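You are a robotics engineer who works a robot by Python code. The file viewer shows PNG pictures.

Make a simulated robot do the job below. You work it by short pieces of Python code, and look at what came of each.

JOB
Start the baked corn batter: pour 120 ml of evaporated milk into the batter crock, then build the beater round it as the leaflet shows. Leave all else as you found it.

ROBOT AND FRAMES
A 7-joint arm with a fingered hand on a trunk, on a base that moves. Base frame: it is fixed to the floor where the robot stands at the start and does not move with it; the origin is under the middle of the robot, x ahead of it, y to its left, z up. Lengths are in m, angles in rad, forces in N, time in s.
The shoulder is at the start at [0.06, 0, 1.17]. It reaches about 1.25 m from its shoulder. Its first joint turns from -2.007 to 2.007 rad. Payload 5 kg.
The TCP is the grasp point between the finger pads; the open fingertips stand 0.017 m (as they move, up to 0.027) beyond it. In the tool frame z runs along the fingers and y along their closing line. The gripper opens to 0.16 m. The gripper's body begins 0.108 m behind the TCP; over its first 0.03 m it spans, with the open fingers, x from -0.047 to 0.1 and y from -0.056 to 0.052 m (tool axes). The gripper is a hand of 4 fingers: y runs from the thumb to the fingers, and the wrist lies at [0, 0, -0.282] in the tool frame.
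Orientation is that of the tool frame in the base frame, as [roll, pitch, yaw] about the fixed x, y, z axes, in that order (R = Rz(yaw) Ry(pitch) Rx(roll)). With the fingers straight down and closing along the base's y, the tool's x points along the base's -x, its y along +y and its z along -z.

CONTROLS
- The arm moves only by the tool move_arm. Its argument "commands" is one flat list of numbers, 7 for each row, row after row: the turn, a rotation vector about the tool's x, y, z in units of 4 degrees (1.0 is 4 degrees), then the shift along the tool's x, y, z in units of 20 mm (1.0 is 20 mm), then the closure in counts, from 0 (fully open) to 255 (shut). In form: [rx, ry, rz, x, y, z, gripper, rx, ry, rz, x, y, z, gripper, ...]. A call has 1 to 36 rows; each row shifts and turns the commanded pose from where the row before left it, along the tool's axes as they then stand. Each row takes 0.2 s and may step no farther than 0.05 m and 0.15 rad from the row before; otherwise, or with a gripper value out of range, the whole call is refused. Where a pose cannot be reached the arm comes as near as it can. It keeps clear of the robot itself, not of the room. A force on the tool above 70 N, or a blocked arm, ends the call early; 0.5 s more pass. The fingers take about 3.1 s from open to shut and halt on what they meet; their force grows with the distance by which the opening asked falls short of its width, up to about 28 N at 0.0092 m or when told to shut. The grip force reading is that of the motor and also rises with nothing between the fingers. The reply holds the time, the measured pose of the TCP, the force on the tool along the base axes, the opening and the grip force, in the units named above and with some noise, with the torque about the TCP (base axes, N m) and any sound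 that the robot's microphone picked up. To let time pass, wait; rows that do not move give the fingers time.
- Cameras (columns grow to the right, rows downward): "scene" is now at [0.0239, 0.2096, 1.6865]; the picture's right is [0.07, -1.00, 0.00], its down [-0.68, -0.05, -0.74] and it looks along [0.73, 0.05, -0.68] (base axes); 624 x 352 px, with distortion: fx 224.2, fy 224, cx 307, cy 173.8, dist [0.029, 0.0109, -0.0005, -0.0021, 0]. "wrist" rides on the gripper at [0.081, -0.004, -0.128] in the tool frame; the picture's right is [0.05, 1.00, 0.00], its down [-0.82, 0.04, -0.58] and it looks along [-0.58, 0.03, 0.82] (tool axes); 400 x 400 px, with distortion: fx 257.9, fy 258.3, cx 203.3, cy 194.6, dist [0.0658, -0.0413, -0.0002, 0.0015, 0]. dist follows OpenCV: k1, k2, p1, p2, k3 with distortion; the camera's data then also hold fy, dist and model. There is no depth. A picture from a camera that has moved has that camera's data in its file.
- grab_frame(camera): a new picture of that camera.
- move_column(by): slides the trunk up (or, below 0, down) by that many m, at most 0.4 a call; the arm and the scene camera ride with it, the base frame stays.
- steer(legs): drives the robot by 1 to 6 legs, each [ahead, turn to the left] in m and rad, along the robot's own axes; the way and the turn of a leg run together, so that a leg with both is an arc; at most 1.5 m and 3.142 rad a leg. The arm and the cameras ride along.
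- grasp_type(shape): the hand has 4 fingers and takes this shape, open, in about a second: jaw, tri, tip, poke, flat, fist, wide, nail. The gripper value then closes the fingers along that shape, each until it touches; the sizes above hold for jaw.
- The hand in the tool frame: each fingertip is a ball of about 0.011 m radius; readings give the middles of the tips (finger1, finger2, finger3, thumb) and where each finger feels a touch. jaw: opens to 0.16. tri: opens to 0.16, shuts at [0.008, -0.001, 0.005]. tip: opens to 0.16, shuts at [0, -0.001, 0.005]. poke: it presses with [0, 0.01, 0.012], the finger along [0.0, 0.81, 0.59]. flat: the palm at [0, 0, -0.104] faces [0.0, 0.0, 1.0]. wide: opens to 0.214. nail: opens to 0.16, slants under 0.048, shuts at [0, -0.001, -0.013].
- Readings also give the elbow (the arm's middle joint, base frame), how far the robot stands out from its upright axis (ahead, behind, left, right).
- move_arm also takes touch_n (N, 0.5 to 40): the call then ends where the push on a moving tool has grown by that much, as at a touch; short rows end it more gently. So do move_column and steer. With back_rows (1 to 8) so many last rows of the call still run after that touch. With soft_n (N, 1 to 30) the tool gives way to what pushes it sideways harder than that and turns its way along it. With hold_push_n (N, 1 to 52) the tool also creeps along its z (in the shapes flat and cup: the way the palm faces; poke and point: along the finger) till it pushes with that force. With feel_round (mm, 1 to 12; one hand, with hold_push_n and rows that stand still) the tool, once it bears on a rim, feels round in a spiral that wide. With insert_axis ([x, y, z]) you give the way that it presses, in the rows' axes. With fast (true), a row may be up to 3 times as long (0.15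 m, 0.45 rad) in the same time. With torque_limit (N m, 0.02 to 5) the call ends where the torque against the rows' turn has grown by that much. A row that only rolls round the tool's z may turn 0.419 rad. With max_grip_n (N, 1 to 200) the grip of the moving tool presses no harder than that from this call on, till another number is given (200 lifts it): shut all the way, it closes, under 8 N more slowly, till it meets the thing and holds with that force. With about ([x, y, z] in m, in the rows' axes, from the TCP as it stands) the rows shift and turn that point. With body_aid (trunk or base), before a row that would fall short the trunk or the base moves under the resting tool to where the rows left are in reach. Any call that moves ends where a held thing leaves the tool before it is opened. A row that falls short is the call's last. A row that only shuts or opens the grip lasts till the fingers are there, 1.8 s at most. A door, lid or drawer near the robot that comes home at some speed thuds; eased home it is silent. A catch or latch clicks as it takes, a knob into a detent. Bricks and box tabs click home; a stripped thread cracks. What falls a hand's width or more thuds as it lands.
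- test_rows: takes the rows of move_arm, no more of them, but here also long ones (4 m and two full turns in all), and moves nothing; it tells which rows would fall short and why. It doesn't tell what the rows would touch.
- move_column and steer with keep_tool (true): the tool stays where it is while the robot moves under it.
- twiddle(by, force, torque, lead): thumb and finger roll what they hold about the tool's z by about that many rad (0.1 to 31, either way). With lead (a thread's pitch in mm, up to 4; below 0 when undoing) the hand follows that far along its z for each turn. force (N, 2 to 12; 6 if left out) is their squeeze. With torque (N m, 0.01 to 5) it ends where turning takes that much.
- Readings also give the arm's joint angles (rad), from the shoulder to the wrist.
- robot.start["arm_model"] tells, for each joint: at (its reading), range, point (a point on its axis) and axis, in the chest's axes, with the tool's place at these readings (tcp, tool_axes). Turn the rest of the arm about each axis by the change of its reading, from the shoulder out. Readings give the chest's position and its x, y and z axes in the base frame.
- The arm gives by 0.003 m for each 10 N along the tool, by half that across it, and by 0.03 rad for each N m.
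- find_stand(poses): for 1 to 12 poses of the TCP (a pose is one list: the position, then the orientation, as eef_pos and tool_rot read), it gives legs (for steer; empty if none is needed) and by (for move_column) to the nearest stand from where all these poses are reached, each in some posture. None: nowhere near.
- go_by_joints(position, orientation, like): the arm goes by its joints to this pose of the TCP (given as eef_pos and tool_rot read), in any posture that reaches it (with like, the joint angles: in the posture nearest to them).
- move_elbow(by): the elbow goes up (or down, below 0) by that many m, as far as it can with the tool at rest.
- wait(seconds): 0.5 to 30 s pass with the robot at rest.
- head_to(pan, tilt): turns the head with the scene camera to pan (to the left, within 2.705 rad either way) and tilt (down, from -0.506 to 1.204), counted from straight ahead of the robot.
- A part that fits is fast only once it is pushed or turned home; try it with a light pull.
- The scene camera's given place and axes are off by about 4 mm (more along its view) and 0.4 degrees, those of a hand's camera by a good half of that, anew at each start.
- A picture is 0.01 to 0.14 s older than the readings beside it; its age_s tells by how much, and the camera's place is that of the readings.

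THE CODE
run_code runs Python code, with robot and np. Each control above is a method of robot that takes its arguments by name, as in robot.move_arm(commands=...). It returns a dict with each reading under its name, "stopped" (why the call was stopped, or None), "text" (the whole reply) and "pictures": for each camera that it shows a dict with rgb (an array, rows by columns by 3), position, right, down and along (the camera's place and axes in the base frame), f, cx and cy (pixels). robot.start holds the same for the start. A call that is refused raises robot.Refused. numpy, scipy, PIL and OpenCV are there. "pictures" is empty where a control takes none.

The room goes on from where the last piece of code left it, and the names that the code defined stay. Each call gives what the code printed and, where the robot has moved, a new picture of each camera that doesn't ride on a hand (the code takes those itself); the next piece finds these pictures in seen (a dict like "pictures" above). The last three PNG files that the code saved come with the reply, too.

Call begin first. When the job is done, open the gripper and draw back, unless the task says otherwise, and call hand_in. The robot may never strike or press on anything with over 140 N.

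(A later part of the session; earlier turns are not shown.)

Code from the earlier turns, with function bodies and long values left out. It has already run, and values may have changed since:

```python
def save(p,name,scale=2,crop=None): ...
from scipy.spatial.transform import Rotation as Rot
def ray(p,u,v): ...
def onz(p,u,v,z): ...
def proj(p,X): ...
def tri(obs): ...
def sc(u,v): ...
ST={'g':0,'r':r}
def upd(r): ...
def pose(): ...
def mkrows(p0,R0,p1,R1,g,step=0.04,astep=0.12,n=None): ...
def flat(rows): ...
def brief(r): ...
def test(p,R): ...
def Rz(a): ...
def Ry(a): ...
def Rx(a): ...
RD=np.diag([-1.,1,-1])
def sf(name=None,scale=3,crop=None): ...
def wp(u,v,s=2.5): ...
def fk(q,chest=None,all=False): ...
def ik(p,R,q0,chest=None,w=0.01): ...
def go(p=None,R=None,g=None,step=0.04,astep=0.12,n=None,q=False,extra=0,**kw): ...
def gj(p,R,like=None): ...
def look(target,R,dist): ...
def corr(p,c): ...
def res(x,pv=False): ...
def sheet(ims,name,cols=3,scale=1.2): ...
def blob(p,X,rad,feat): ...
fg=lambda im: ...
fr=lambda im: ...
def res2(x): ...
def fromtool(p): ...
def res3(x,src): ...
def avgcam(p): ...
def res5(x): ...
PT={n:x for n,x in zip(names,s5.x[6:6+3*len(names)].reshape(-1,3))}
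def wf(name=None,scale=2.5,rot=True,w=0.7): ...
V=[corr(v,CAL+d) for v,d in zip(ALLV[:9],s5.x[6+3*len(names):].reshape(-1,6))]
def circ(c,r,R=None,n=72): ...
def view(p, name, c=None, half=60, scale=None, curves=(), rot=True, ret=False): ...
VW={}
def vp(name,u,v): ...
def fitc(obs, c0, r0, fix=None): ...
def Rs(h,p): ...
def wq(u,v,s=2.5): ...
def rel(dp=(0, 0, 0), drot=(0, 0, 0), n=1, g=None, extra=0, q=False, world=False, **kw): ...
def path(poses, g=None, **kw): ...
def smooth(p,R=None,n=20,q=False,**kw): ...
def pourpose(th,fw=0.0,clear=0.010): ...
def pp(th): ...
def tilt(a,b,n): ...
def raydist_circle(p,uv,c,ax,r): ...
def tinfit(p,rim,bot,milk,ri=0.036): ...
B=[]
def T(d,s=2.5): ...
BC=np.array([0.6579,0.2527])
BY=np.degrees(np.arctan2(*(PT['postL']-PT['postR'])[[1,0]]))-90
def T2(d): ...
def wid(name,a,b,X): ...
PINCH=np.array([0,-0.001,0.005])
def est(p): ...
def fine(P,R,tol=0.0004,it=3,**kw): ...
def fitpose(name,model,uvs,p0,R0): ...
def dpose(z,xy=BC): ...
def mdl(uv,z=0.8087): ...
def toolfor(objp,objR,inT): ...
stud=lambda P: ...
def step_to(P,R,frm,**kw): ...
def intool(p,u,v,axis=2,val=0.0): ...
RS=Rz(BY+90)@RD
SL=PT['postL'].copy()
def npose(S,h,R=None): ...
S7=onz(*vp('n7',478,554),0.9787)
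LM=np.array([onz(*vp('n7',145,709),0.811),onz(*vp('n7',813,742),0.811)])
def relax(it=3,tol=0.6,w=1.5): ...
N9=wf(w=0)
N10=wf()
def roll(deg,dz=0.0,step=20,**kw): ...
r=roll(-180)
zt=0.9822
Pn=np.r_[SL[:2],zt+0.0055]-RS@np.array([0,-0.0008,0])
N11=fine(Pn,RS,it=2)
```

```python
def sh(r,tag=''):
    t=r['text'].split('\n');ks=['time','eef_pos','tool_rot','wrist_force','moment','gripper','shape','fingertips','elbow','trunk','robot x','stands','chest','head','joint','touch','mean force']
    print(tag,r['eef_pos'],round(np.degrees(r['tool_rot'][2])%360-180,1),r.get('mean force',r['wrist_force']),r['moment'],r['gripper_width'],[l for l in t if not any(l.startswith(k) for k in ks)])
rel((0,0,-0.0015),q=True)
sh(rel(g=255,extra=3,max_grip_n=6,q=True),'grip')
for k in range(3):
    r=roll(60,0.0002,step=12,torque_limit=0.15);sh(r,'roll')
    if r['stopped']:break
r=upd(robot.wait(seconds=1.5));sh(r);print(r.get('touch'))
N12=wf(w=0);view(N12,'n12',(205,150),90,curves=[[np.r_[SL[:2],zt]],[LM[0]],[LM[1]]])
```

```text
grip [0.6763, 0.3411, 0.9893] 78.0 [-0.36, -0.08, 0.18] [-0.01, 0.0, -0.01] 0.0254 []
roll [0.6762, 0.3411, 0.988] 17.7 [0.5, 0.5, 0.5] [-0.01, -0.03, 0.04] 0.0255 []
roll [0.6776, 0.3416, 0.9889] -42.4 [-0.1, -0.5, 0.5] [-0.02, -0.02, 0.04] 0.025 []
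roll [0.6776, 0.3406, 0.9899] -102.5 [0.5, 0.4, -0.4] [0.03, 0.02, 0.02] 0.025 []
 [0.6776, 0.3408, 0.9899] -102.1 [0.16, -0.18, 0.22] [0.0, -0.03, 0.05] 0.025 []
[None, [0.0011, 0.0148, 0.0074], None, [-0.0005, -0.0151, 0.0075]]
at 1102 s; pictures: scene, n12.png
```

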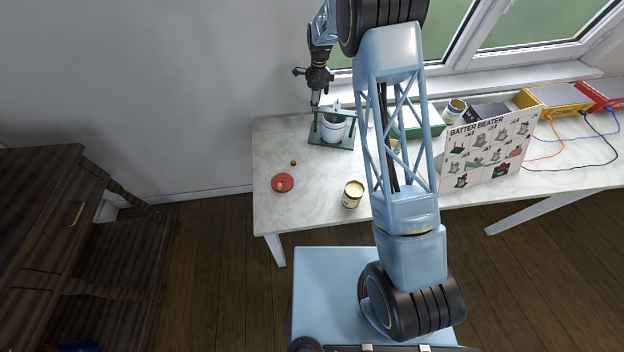

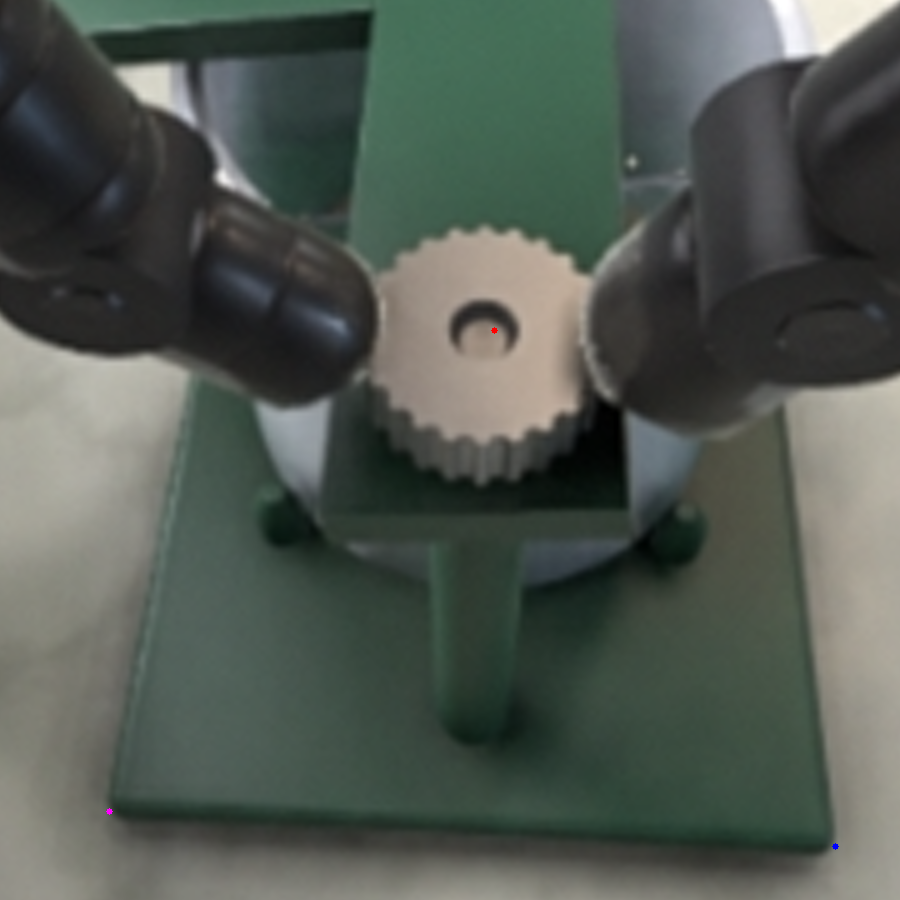

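```python
def stroke(back,fw=180,grip=6,tl=0.15,lead=0.00125):
    rel(g=196,q=True)
    r=roll(-back,step=22)
    rel(g=255,extra=2,max_grip_n=grip,q=True)
    y0=pose()[1]
    r=roll(fw,lead*fw/360,step=12,torque_limit=tl);sh(r,'roll')
    a=np.degrees(Rot.from_matrix(y0.T@pose()[1]).as_rotvec()[2]);a=a+360 if a<-20 else a
    return r,a
ims=[]
for k in range(4):
    r,a=stroke(180)
    f=wf(w=0.5);ims.append(view(f,'t',(205,165),60,ret=True))
    if r['stopped']:print(a);break
sheet(ims,'st',2,0.6)
```

```text
roll [0.6765, 0.3414, 0.9904] -102.3 [1.3, 0.0, -1.2] [-0.04, 0.0, 0.05] 0.0238 []
roll [0.6768, 0.3415, 0.9892] -102.2 [-0.7, 0.3, -0.4] [-0.02, 0.02, 0.05] 0.0247 []
roll [0.6781, 0.3401, 0.9894] -102.2 [0.5, -0.1, 2.0] [0.0, 0.01, 0.03] 0.023 []
roll [0.6777, 0.3405, 0.9903] -102.1 [0.2, -1.4, 1.8] [-0.02, 0.01, 0.01] 0.0226 []
at 1140 s; pictures: scene, st.png
```

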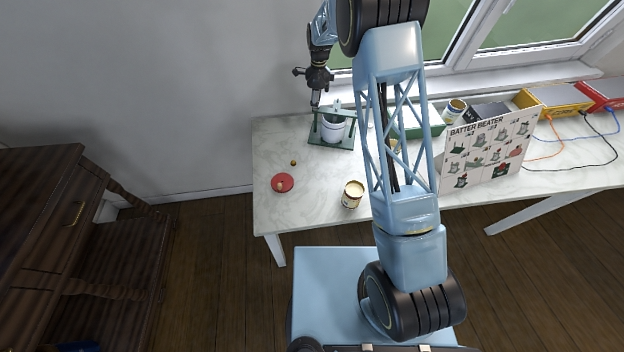

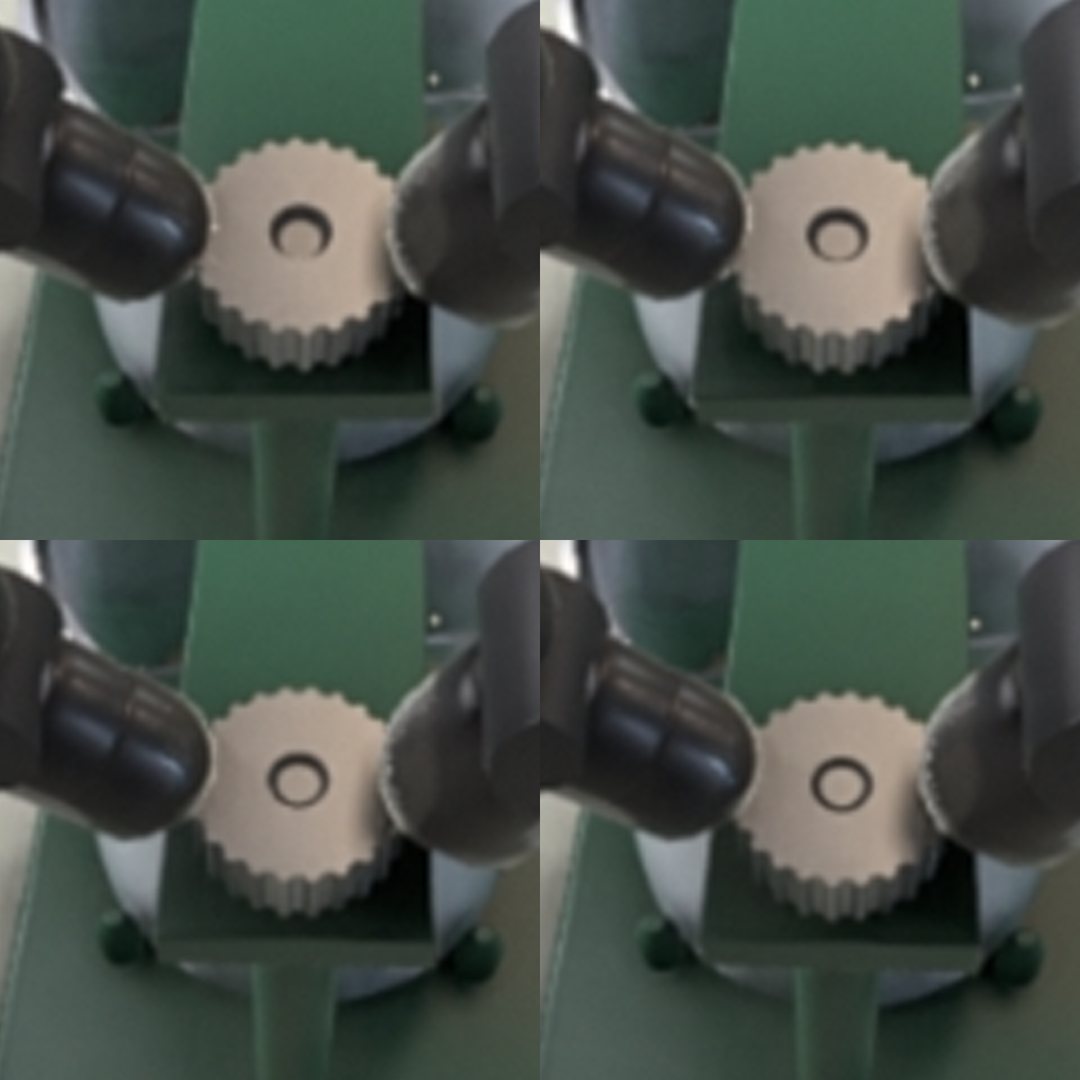

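```python
def stroke(back,z,S,fw=180,grip=6,tl=0.15,lead=0.00125):
    rel(g=196,q=True)
    r=roll(-back,step=22)
    f=wf(w=0.5);p,R=est(f);d=np.r_[S[:2],z]-R@np.array([0,-0.0008,0])-p
    rel(d*[0.6,0.6,1],world=True,q=True,n=2)
    rel(g=255,extra=2,max_grip_n=grip,q=True)
    y0=pose()[1]
    r=roll(fw,lead*fw/360,step=12,torque_limit=tl);sh(r,'roll')
    a=np.degrees(Rot.from_matrix(y0.T@pose()[1]).as_rotvec()[2]);a=a+360 if a<-20 else a
    return r,a
ims=[]
for k in range(3):
    r,a=stroke(180,0.9858-0.0005*k,SL)
    f=wf(w=0.5);ims.append(view(f,'t',(205,165),60,ret=True))
    if r['stopped']:print(a);break
sheet(ims,'st',2,0.7)
```

```text
roll [0.6776, 0.3422, 0.987] -102.5 [-0.4, -0.3, 0.7] [0.0, -0.02, 0.04] 0.0244 []
roll [0.677, 0.3427, 0.9849] -102.1 [0.2, 1.0, 4.0] [0.03, 0.02, 0.05] 0.0243 []
roll [0.6774, 0.3416, 0.9876] -102.2 [0.0, 3.0, 4.0] [0.03, 0.04, 0.06] 0.0249 []
at 1173 s; pictures: scene, st.png
```

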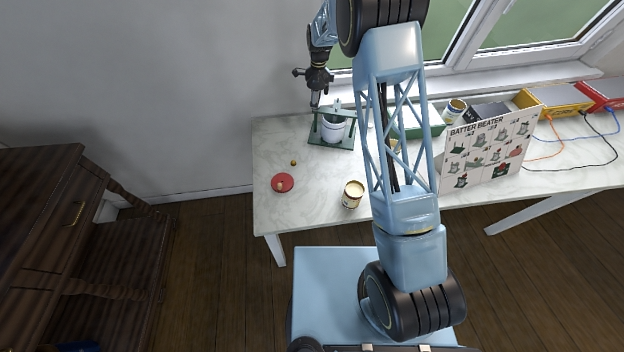

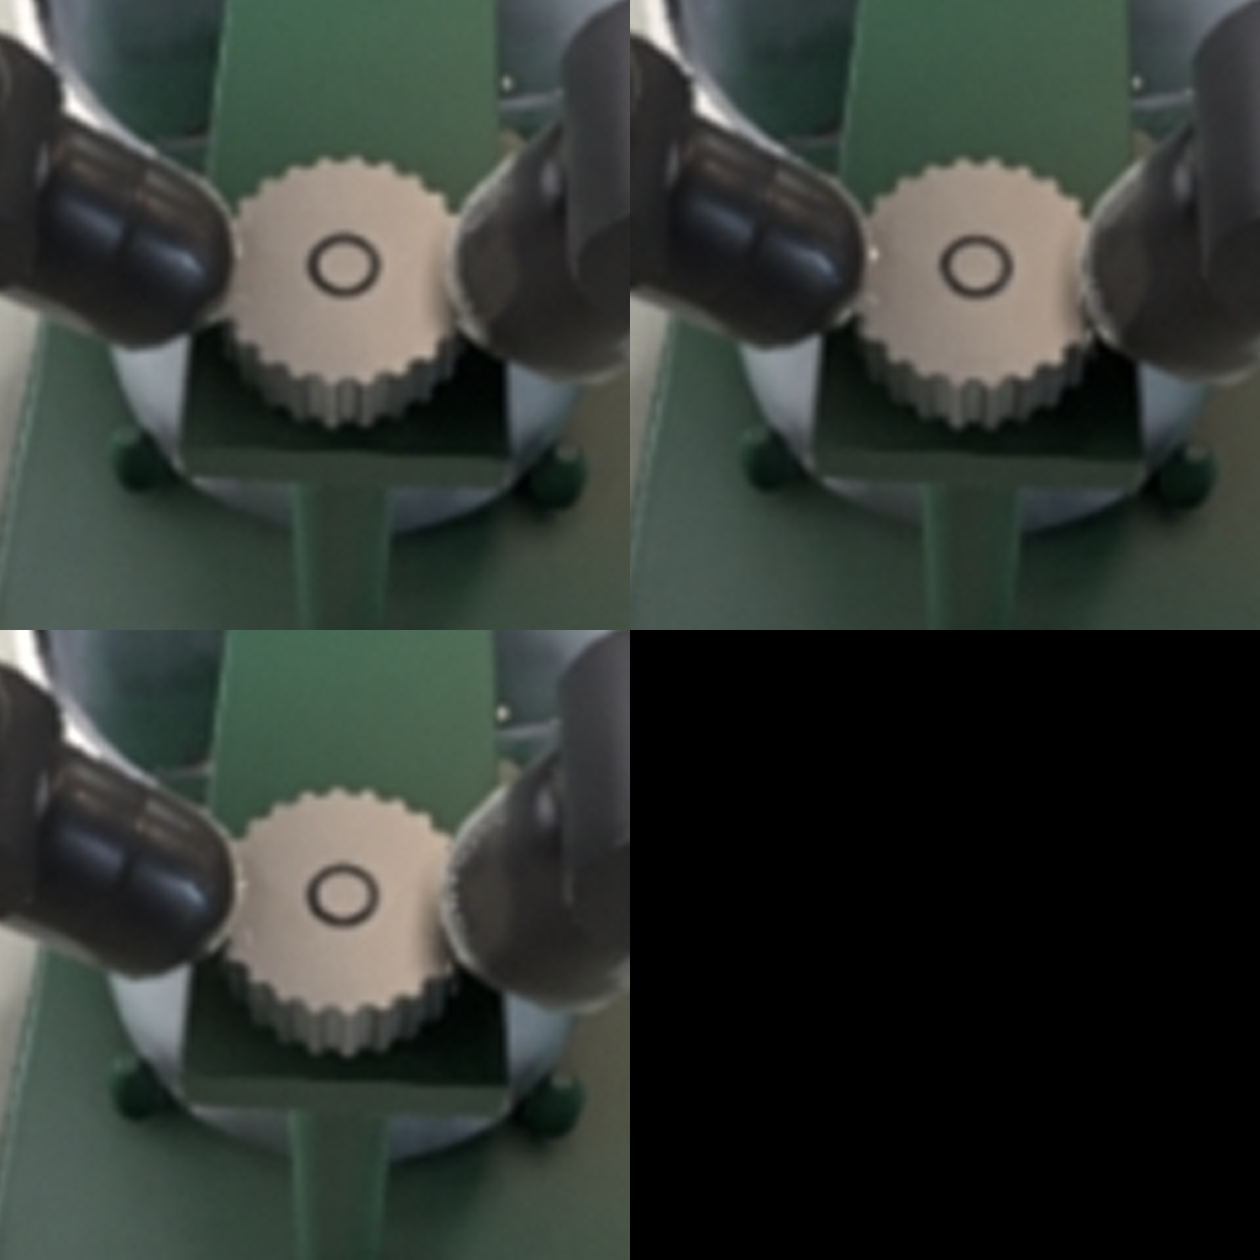

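```python
rel(g=196,q=True);rel((0,0,-0.001),q=True)
r=roll(-205,step=22)
f=wf(w=0.5);p,R=est(f);d=np.r_[SL[:2],0.9835]-R@np.array([0,-0.0008,0])-p
rel(d*[0.6,0.6,1],world=True,q=True,n=4,touch_n=3)
fa=wf(w=0.5)
sh(rel(g=255,extra=3,max_grip_n=20,q=True),'grip');print(ST['r'].get('touch'))
ims=[view(wf(w=0.5),'t',(205,165),45,ret=True)]
for k in range(5):
    r=roll(10,0,step=2.5,torque_limit=0.3);r2=upd(robot.wait(seconds=0.5));sh(r,'roll');print(r2['moment'])
    ims.append(view(wf(w=0),'t',(205,165),45,ret=True))
    if r['stopped'] or r2['moment'][2]>0.3:break
sheet(ims,'st',3,0.55)
```

```text
grip [0.675, 0.3415, 0.9848] 102.7 [0.51, 0.4, 0.23] [-0.01, -0.05, -0.13] 0.0254 []
[None, [0.0013, 0.014, 0.0057], None, [-0.0008, -0.0156, 0.006]]
roll [0.6759, 0.3415, 0.9851] 93.1 [0.4, -0.1, 1.6] [0.0, -0.07, 0.12] 0.0253 []
[0.0, -0.06, 0.13]
roll [0.6749, 0.3408, 0.9895] 83.3 [-5.4, -0.6, 18.0] [0.03, 0.13, 0.03] 0.0238 []
[-0.02, 0.02, 0.07]
roll [0.674, 0.3406, 0.9909] 73.2 [-3.7, -0.1, 13.9] [-0.06, -0.04, 0.22] 0.0206 []
[0.02, 0.02, 0.15]
roll [0.6745, 0.3421, 0.9904] 63.4 [-3.5, 0.9, 11.7] [-0.01, 0.04, 0.29] 0.0207 []
[-0.04, 0.0, 0.28]
roll [0.6748, 0.3425, 0.9904] 53.7 [-3.4, 1.0, 15.2] [-0.06, -0.05, 0.32] 0.0208 []
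[-0.06, -0.04, 0.31]
at 1191 s; pictures: scene, st.png
```

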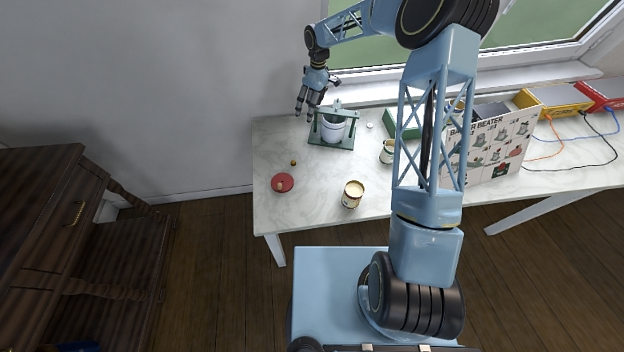

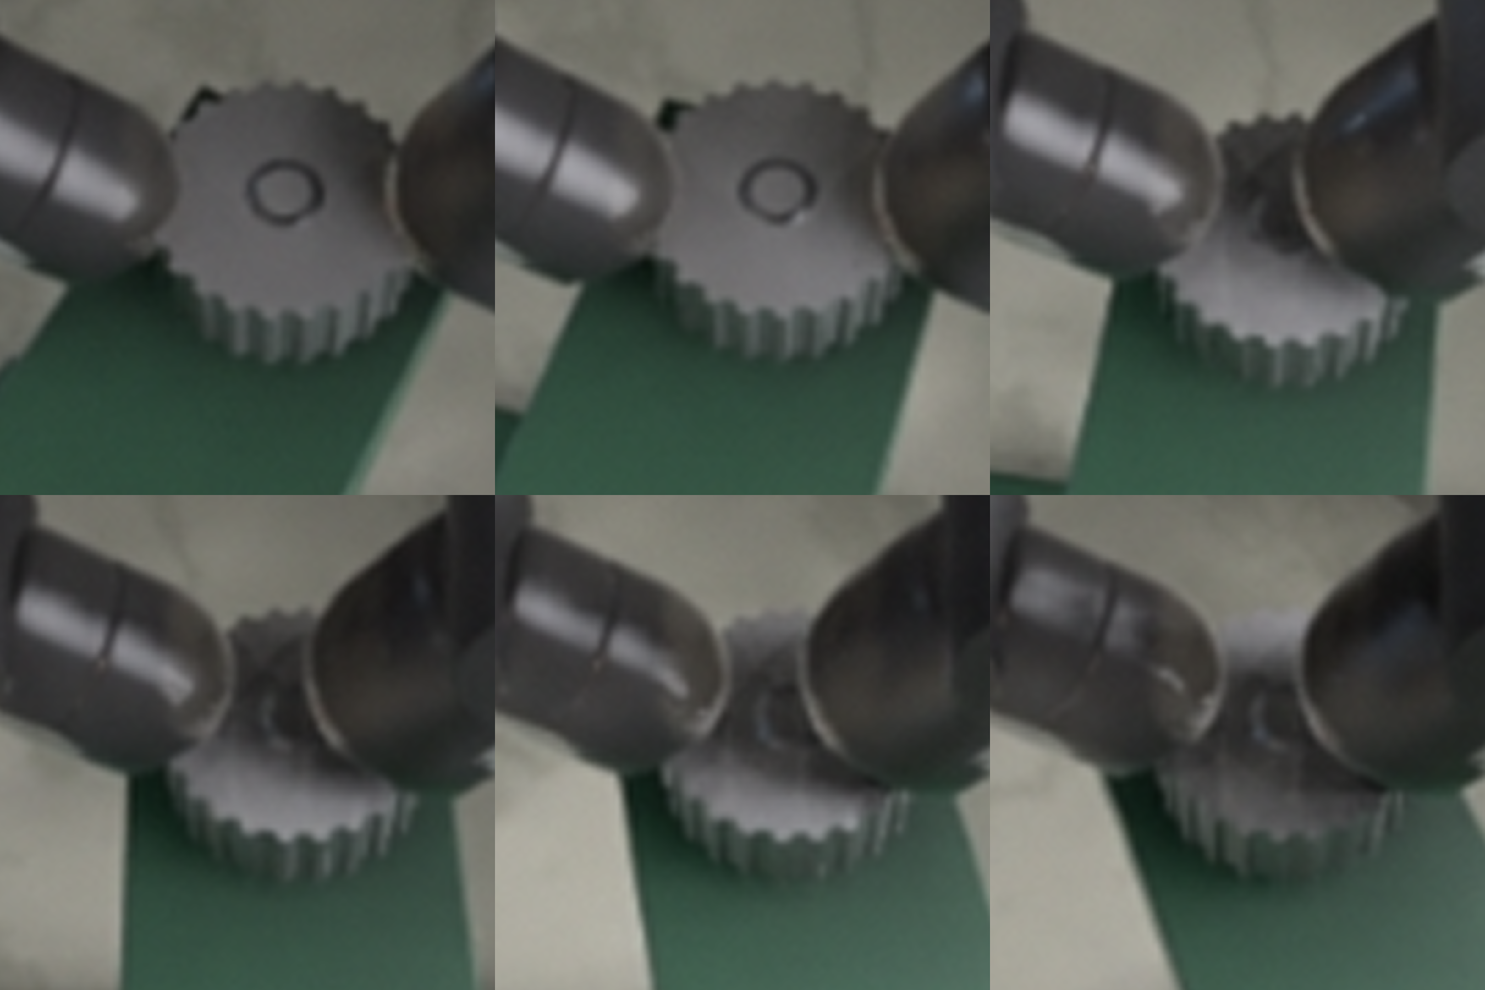

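```python
sh(rel((0,0,-0.003),g=225,q=True));sh(rel(g=185,extra=1,q=True))
rel((0,0,-0.05),n=5,q=True)
go((0.60,0.265,1.04),Rz(BY)@Ry(0)@RD,q=True,g=0)
J6=wf();view(J6,'j6',np.r_[BC,0.97],140,curves=[[np.r_[BC,0.9795]],[PT['postR']],[PT['postL']]])
```

```text
[0.6749, 0.3425, 0.9908] 53.4 [-4.2, 1.2, 9.9] [0.0, 0.01, 0.19] 0.02 []
 [0.6747, 0.3436, 0.9913] 53.3 [-0.52, 0.22, 0.43] [0.04, 0.01, -0.01] 0.0448 []
at 1198 s; pictures: scene, j6.png
```

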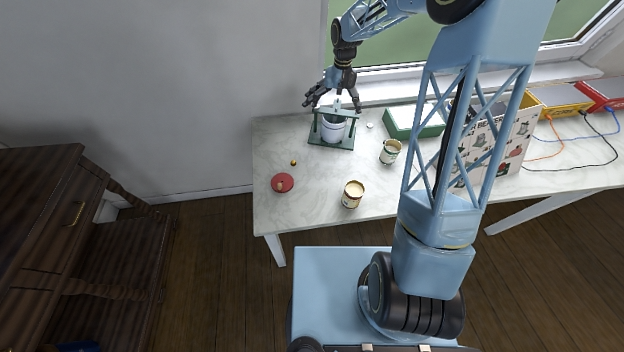

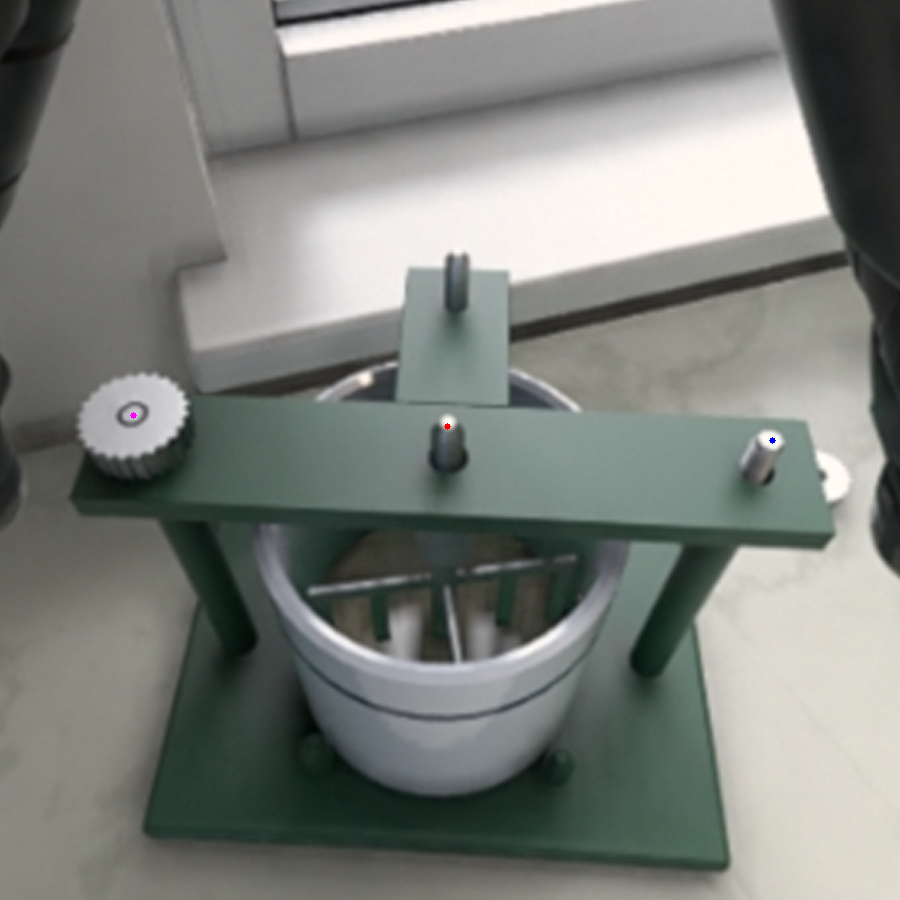

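```python
print(onz(B[0],*wp(778,274),0.8765),onz(B[1],*wp(763,205),0.8765),onz(V[5],*wp(745,128),0.8765),onz(V[5],*wp(400,160),0.8765))
print('knuckle',intool(N11,*wp(950,440),0,0.012))
NR=np.array([0.7206,0.0497,0.8123])
go((0.68,0.10,1.06),Rz(30)@RD,q=True,g=185)
go(np.r_[NR[:2],1.02]-RS@PINCH*[1,1,0],RS,q=True)
go(np.r_[NR[:2],0.90]-RS@PINCH*[1,1,0],RS,step=0.01,touch_n=3)
N1=wf('n1w');view(N1,'n1',NR,70,curves=[circ(NR,0.016),[NR]])
```

```text
[0.832  0.043  0.8765] [0.8287 0.078  0.8765] [ 0.8463 -0.053   0.8765] [0.8134 0.1712 0.8765]
knuckle [ 0.012  -0.0666 -0.0554]
time=1207.2 | eef_pos=[0.7202, 0.0499, 0.9] | tool_rot=[-3.138, 0.006, -1.783] | wrist_force=[0.0, -0.1, 0.7] | moment=[0.02, -0.03, 0.01] | gripper_width=0.0437 | gripper_force=0.0 | joint angles=[0.485, 1.007, 0.564, 1.302, -0.565, 0.99, -2.765] | STOP: None
    ["joints allow a turn about the tool's z of: [6.283, -0.349]"]
at 1208 s; pictures: scene, n1w.png, n1.png
```

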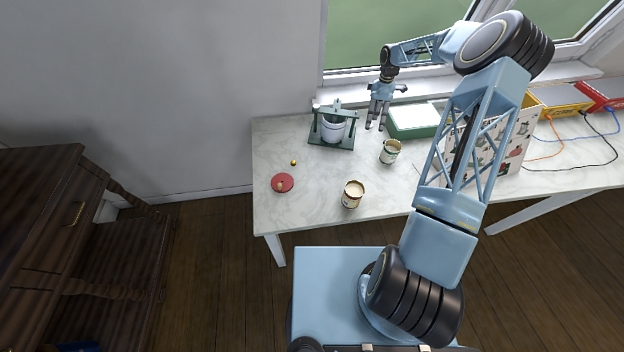

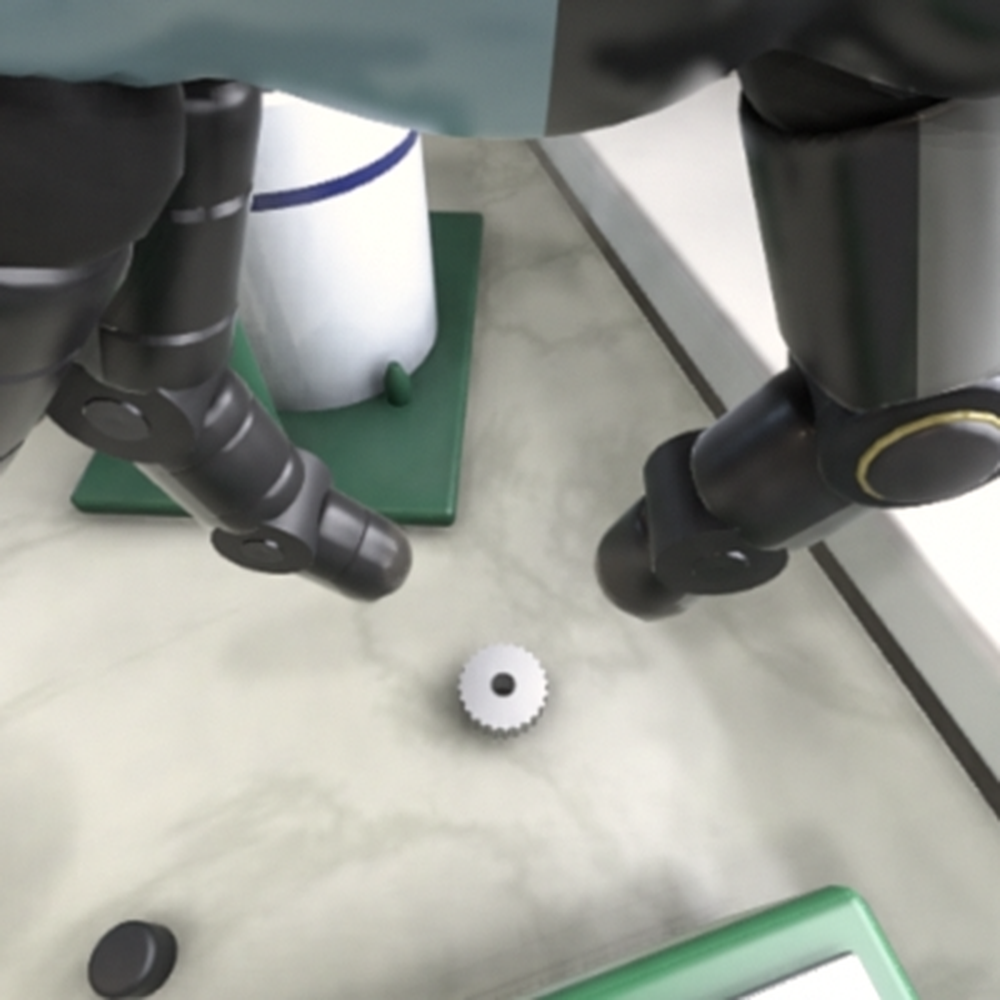

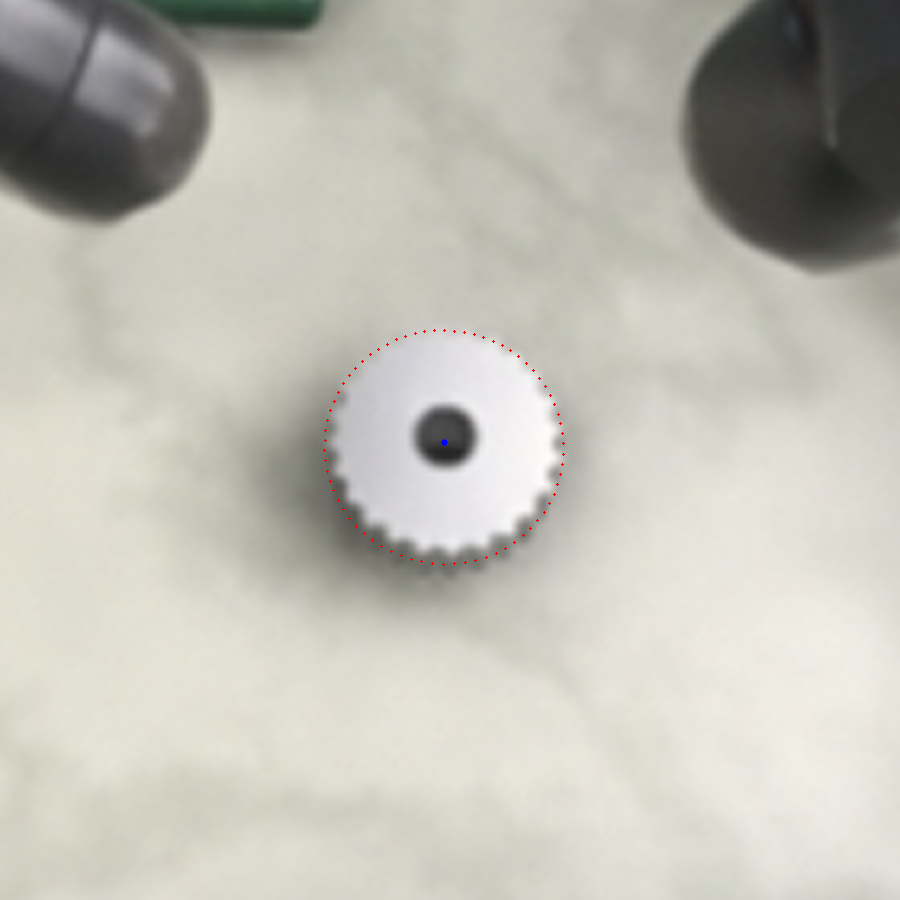

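```python
NRm=onz(*vp('n1',445,436),0.8123);print(NRm)
step_to(np.r_[NRm[:2],0.826]-RS@PINCH*[1,1,0],RS,N1,touch_n=3)
N2=wf();view(N2,'n2',(205,190),70,curves=[circ(NRm,0.016),[NRm]])
r=rel((0,0,0.012),n=12,touch_n=2.5)
N3=wf();view(N3,'n3',(205,190),70,curves=[circ(NRm,0.016),[NRm]])
```

```text
[0.7209 0.0504 0.8123]
step [  0.5992   1.1007 -74.1193] [-0.2615  0.2195  0.0783]
time=1215.1 | eef_pos=[0.7223, 0.0508, 0.818] | tool_rot=[-3.14, -0.004, -1.782] | wrist_force=[-0.2, -0.1, 0.2] | moment=[-0.03, 0.01, -0.01] | gripper_width=0.0439 | gripper_force=0.1 | joint angles=[0.456, 1.105, 0.52, 1.288, -0.606, 0.902, -2.74] | STOP: stopped in row 10: the force on the tool changed by as much as was asked; the commanded pose now lies on the row's line, as far along as the tool got
    ['touch: [-, [-0.0023, 0.0325, 0.0189], -, -]', "joints allow a turn about the tool's z of: [6.283, -0.349]", "stopped in row 10: the force on the tool changed by as much as was asked; the commanded pose now lies on the row's line, as far along as the tool got"]
at 1216 s; pictures: scene, n2.png, n3.png
```

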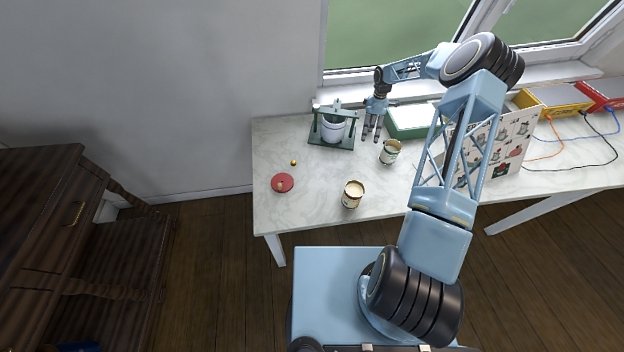

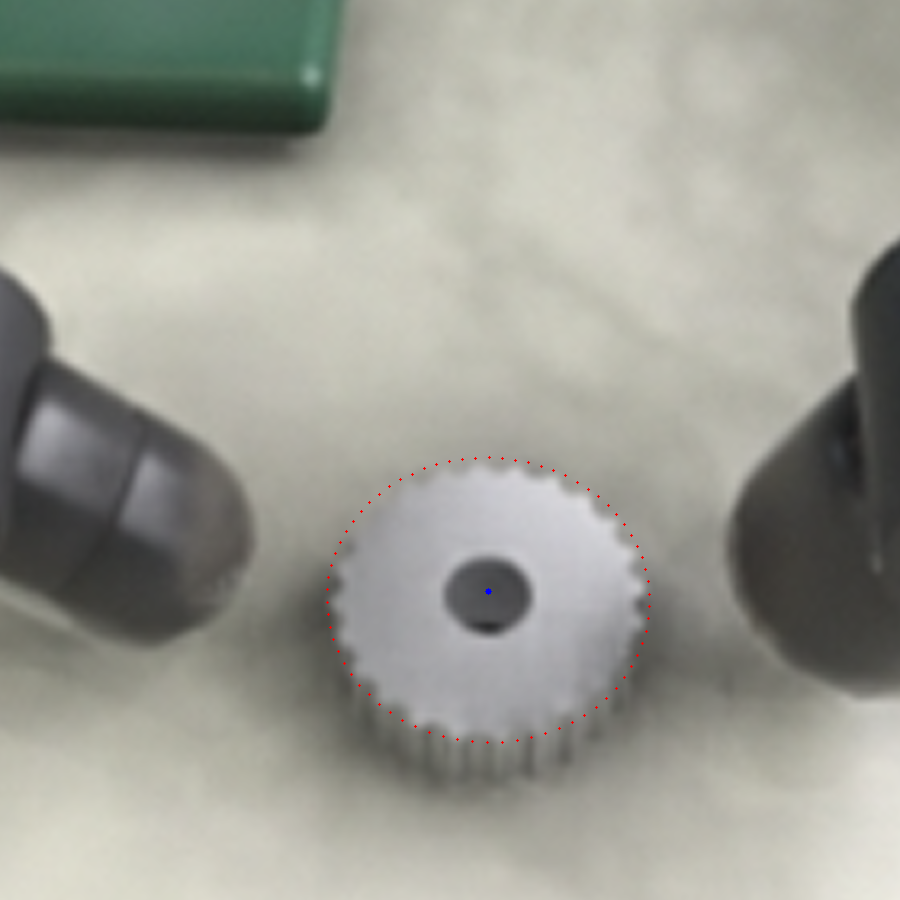

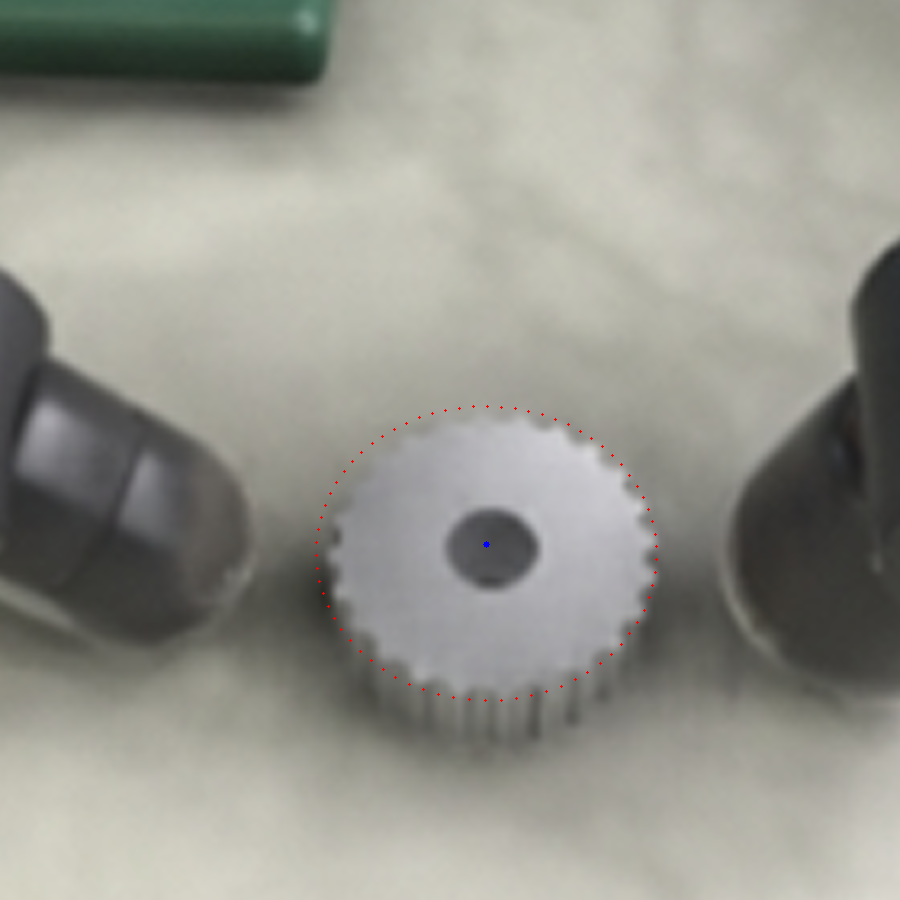

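```python
r=rel(g=255,extra=5,max_grip_n=5,hold_push_n=2)
r=rel((0,0,-0.02),n=5,q=True)
r=upd(robot.wait(seconds=3));print(r['mean force'],r['gripper_width'],r.get('touch'))
N5=wf(w=0);view(N5,'n5',(205,190),70)
assert r['gripper_width']>0.024
p,R=pose();smooth(p+[0,0,0.205],RS,n=14,q=True)
SR=PT['postR'].copy();SR[2]=0.9787
smooth(npose(SR,0.05),RS,n=14,q=True)
smooth(npose(SR,0.006)-0.024*RS[:,0],RS,n=8,q=True)
N7=wf();view(N7,'n7',(205,150),90,curves=[[SR]])
```

```text
time=1218.3 | eef_pos=[0.7222, 0.0507, 0.818] | tool_rot=[-3.135, -0.004, -1.782] | wrist_force=[-0.8, -1.0, 3.1] | moment=[-0.02, -0.09, -0.02] | gripper_width=0.0265 | gripper_force=5.0 | joint angles=[0.456, 1.103, 0.518, 1.293, -0.607, 0.895, -2.738] | STOP: None
    ['mean force: [0.67, -0.07, 2.4]', 'touch: [-, [0.0008, 0.0148, 0.0059], -, [-0.0004, -0.0214, 0.0109]]', "joints allow a turn about the tool's z of: [6.283, -0.349]"]
[-0.11, 0.08, -0.54] 0.0264 [None, [0.0008, 0.0142, 0.0056], None, [0.0009, -0.015, 0.0054]]
at 1232 s; pictures: scene, n5.png, n7.png
```

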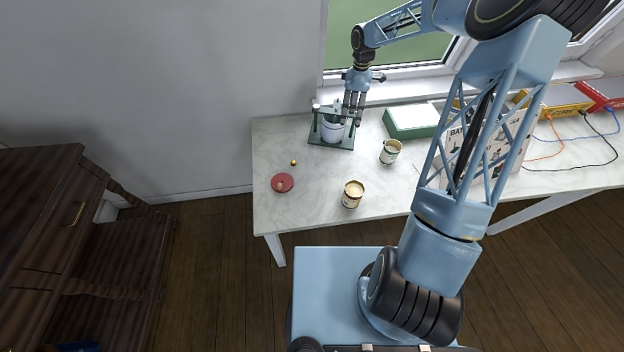

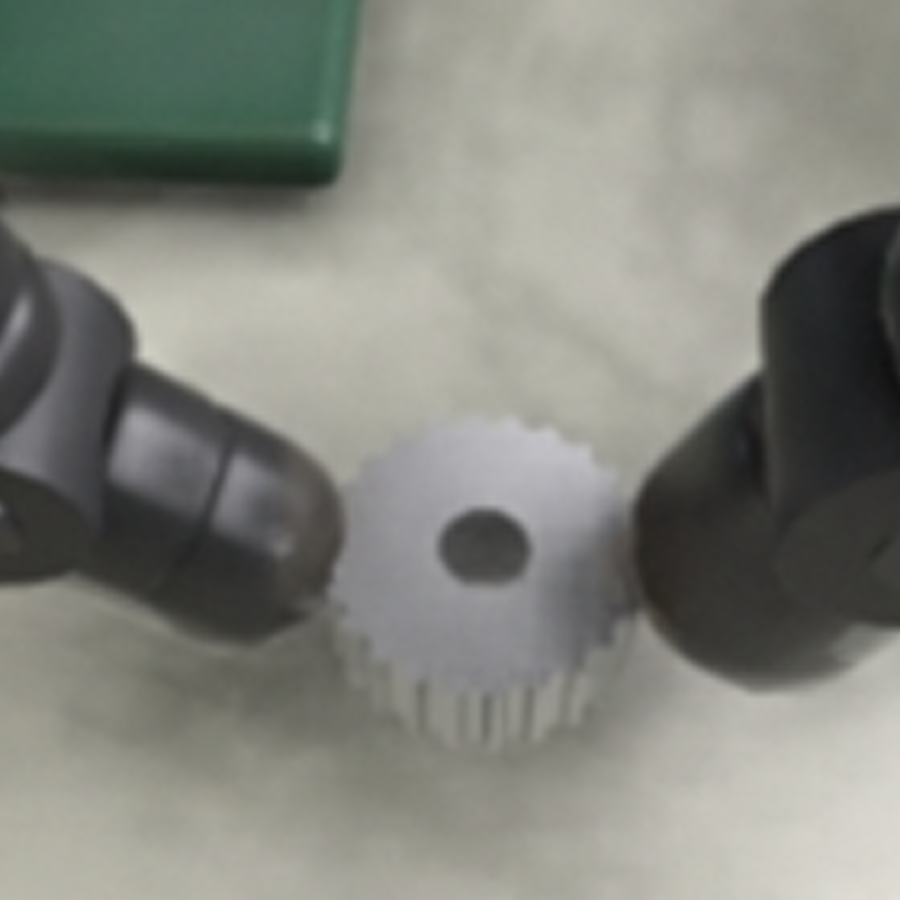

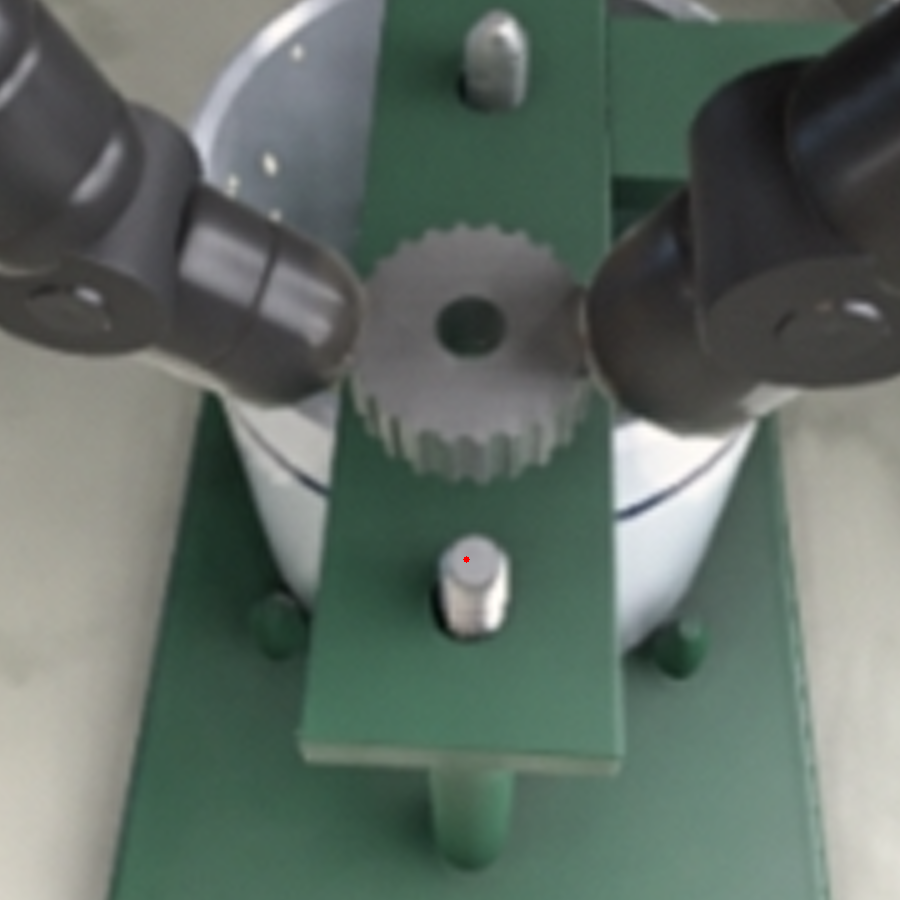

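```python
NinT=intool(*vp('n7',471,326),2,0.0062);print(NinT)
S7=onz(*vp('n7',474,562),0.9787);print(S7,SR)
LM=np.array([onz(*vp('n7',299,737),0.9655),onz(*vp('n7',625,757),0.9655)])
step_to(npose(S7,0.004),RS,N7,touch_n=2)
N8=wf();print((npose(S7,0.004)-est(N8)[0])*1000)
view(N8,'n8',(205,150),90,curves=[[S7],[LM[0]],[LM[1]]])
```

```text
[-0.0003  0.001   0.0062]
[0.6402 0.1643 0.9787] [0.6392 0.1648 0.9787]
step [ -3.4213 -22.8519  -1.4515] [ 0.2658 -0.1832  0.0943]
[ 0.1861 -0.0931 -0.2414]
at 1234 s; pictures: scene, n8.png
```

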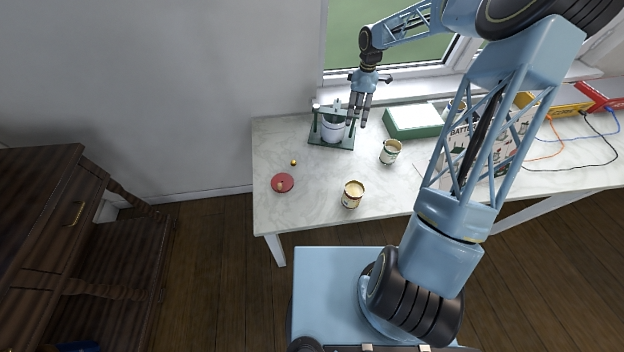

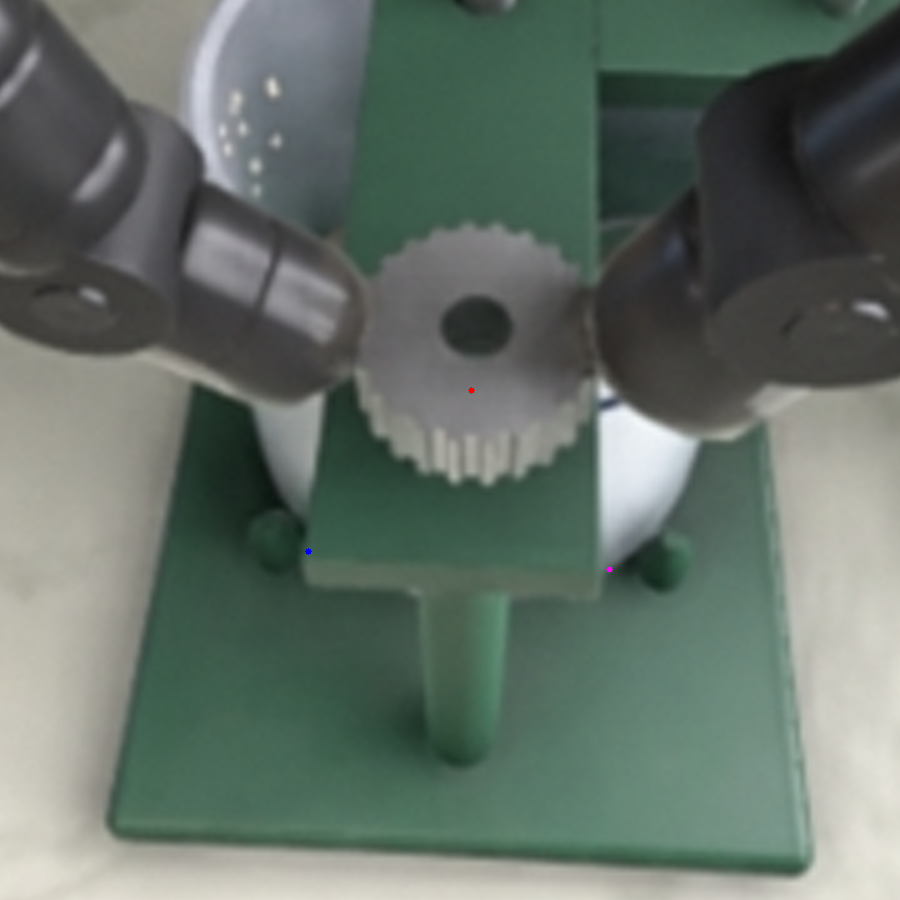

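```python
def lmshift(name,LM,uvs):
    # world offset of the landmarks as seen in this picture against their known places
    return np.mean([onz(*vp(name,*uv),L[2])-L for L,uv in zip(LM,uvs)],0)
def nutfix(name,S,LM,uvs,hole,zt=0.0062):
    p=VW[name][0];tp,tR=est(p);Sx=S+lmshift(name,LM,uvs);n=intool(*vp(name,*hole),2,zt)
    d=Sx-(tp+tR@(n+[0,0,0.012]));d[2]=0;print('offset mm',d*1000);return d
d=nutfix('n8',S7,LM,[(301,554),(602,571)],(477,326))
rel(d,world=True,q=True)
N8=wf();view(N8,'n8',(205,150),90,curves=[[S7],[LM[0]],[LM[1]]])
```

```text
offset mm [-1.6213 -0.1685  0.    ]
at 1235 s; pictures: scene, n8.png
```

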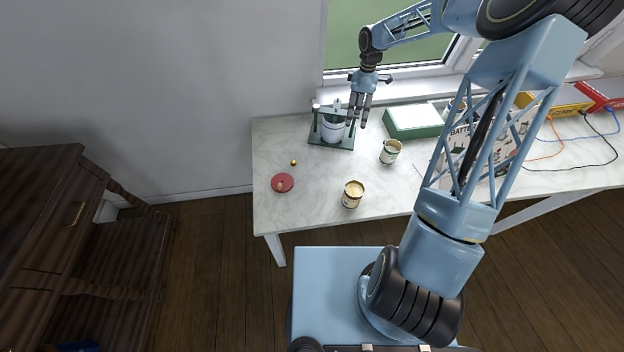

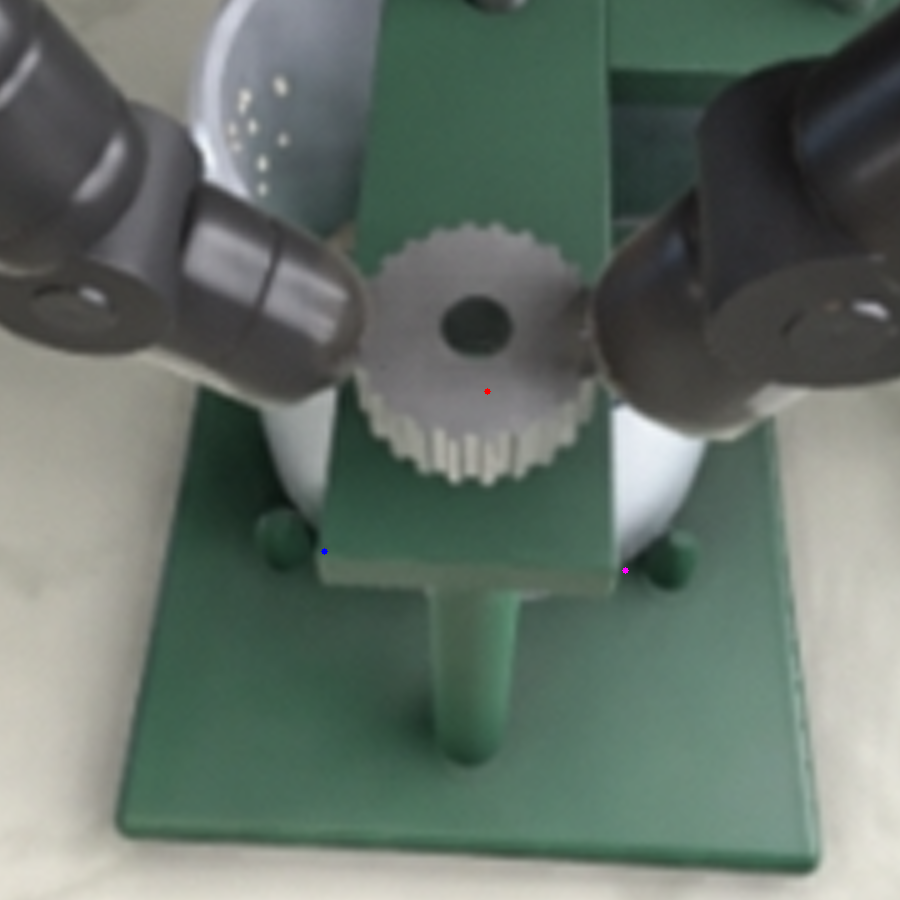

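```python
d=nutfix('n8',S7,LM,[(315,552),(616,570)],(477,326))
if np.linalg.norm(d)>0.0003: rel(d,world=True,q=True)
r=rel((0,0,-0.016),world=True,n=20,touch_n=2)
r=relax()
N9=wf(w=0);print(est(N9)[0]);view(N9,'n9',(205,150),90,curves=[[S7],[LM[0]],[LM[1]]])
```

```text
offset mm [ 0.2565 -0.0757  0.    ]
time=1237.5 | eef_pos=[0.6399, 0.1642, 0.995] | tool_rot=[-3.137, 0.005, -1.781] | wrist_force=[-0.3, -0.1, -0.9] | moment=[0.0, 0.0, -0.01] | gripper_width=0.0279 | gripper_force=3.0 | joint angles=[0.45, 0.745, 0.621, 1.599, -0.501, 0.955, -2.604] | STOP: stopped in row 9: the force on the tool changed by as much as was asked; the commanded pose now lies on the row's line, as far along as the tool got
    ['touch: [-, [0.0016, 0.0147, 0.007], -, [0.0003, -0.0144, 0.0042]]', "joints allow a turn about the tool's z of: [6.283, -0.698]", "stopped in row 9: the force on the tool changed by as much as was asked; the commanded pose now lies on the row's line, as far along as the tool got"]
  F [-0.46  0.01 -0.41] [0.64, 0.1641, 0.9951]
[0.6399 0.1637 0.9953]
at 1239 s; pictures: scene, n9.png
```

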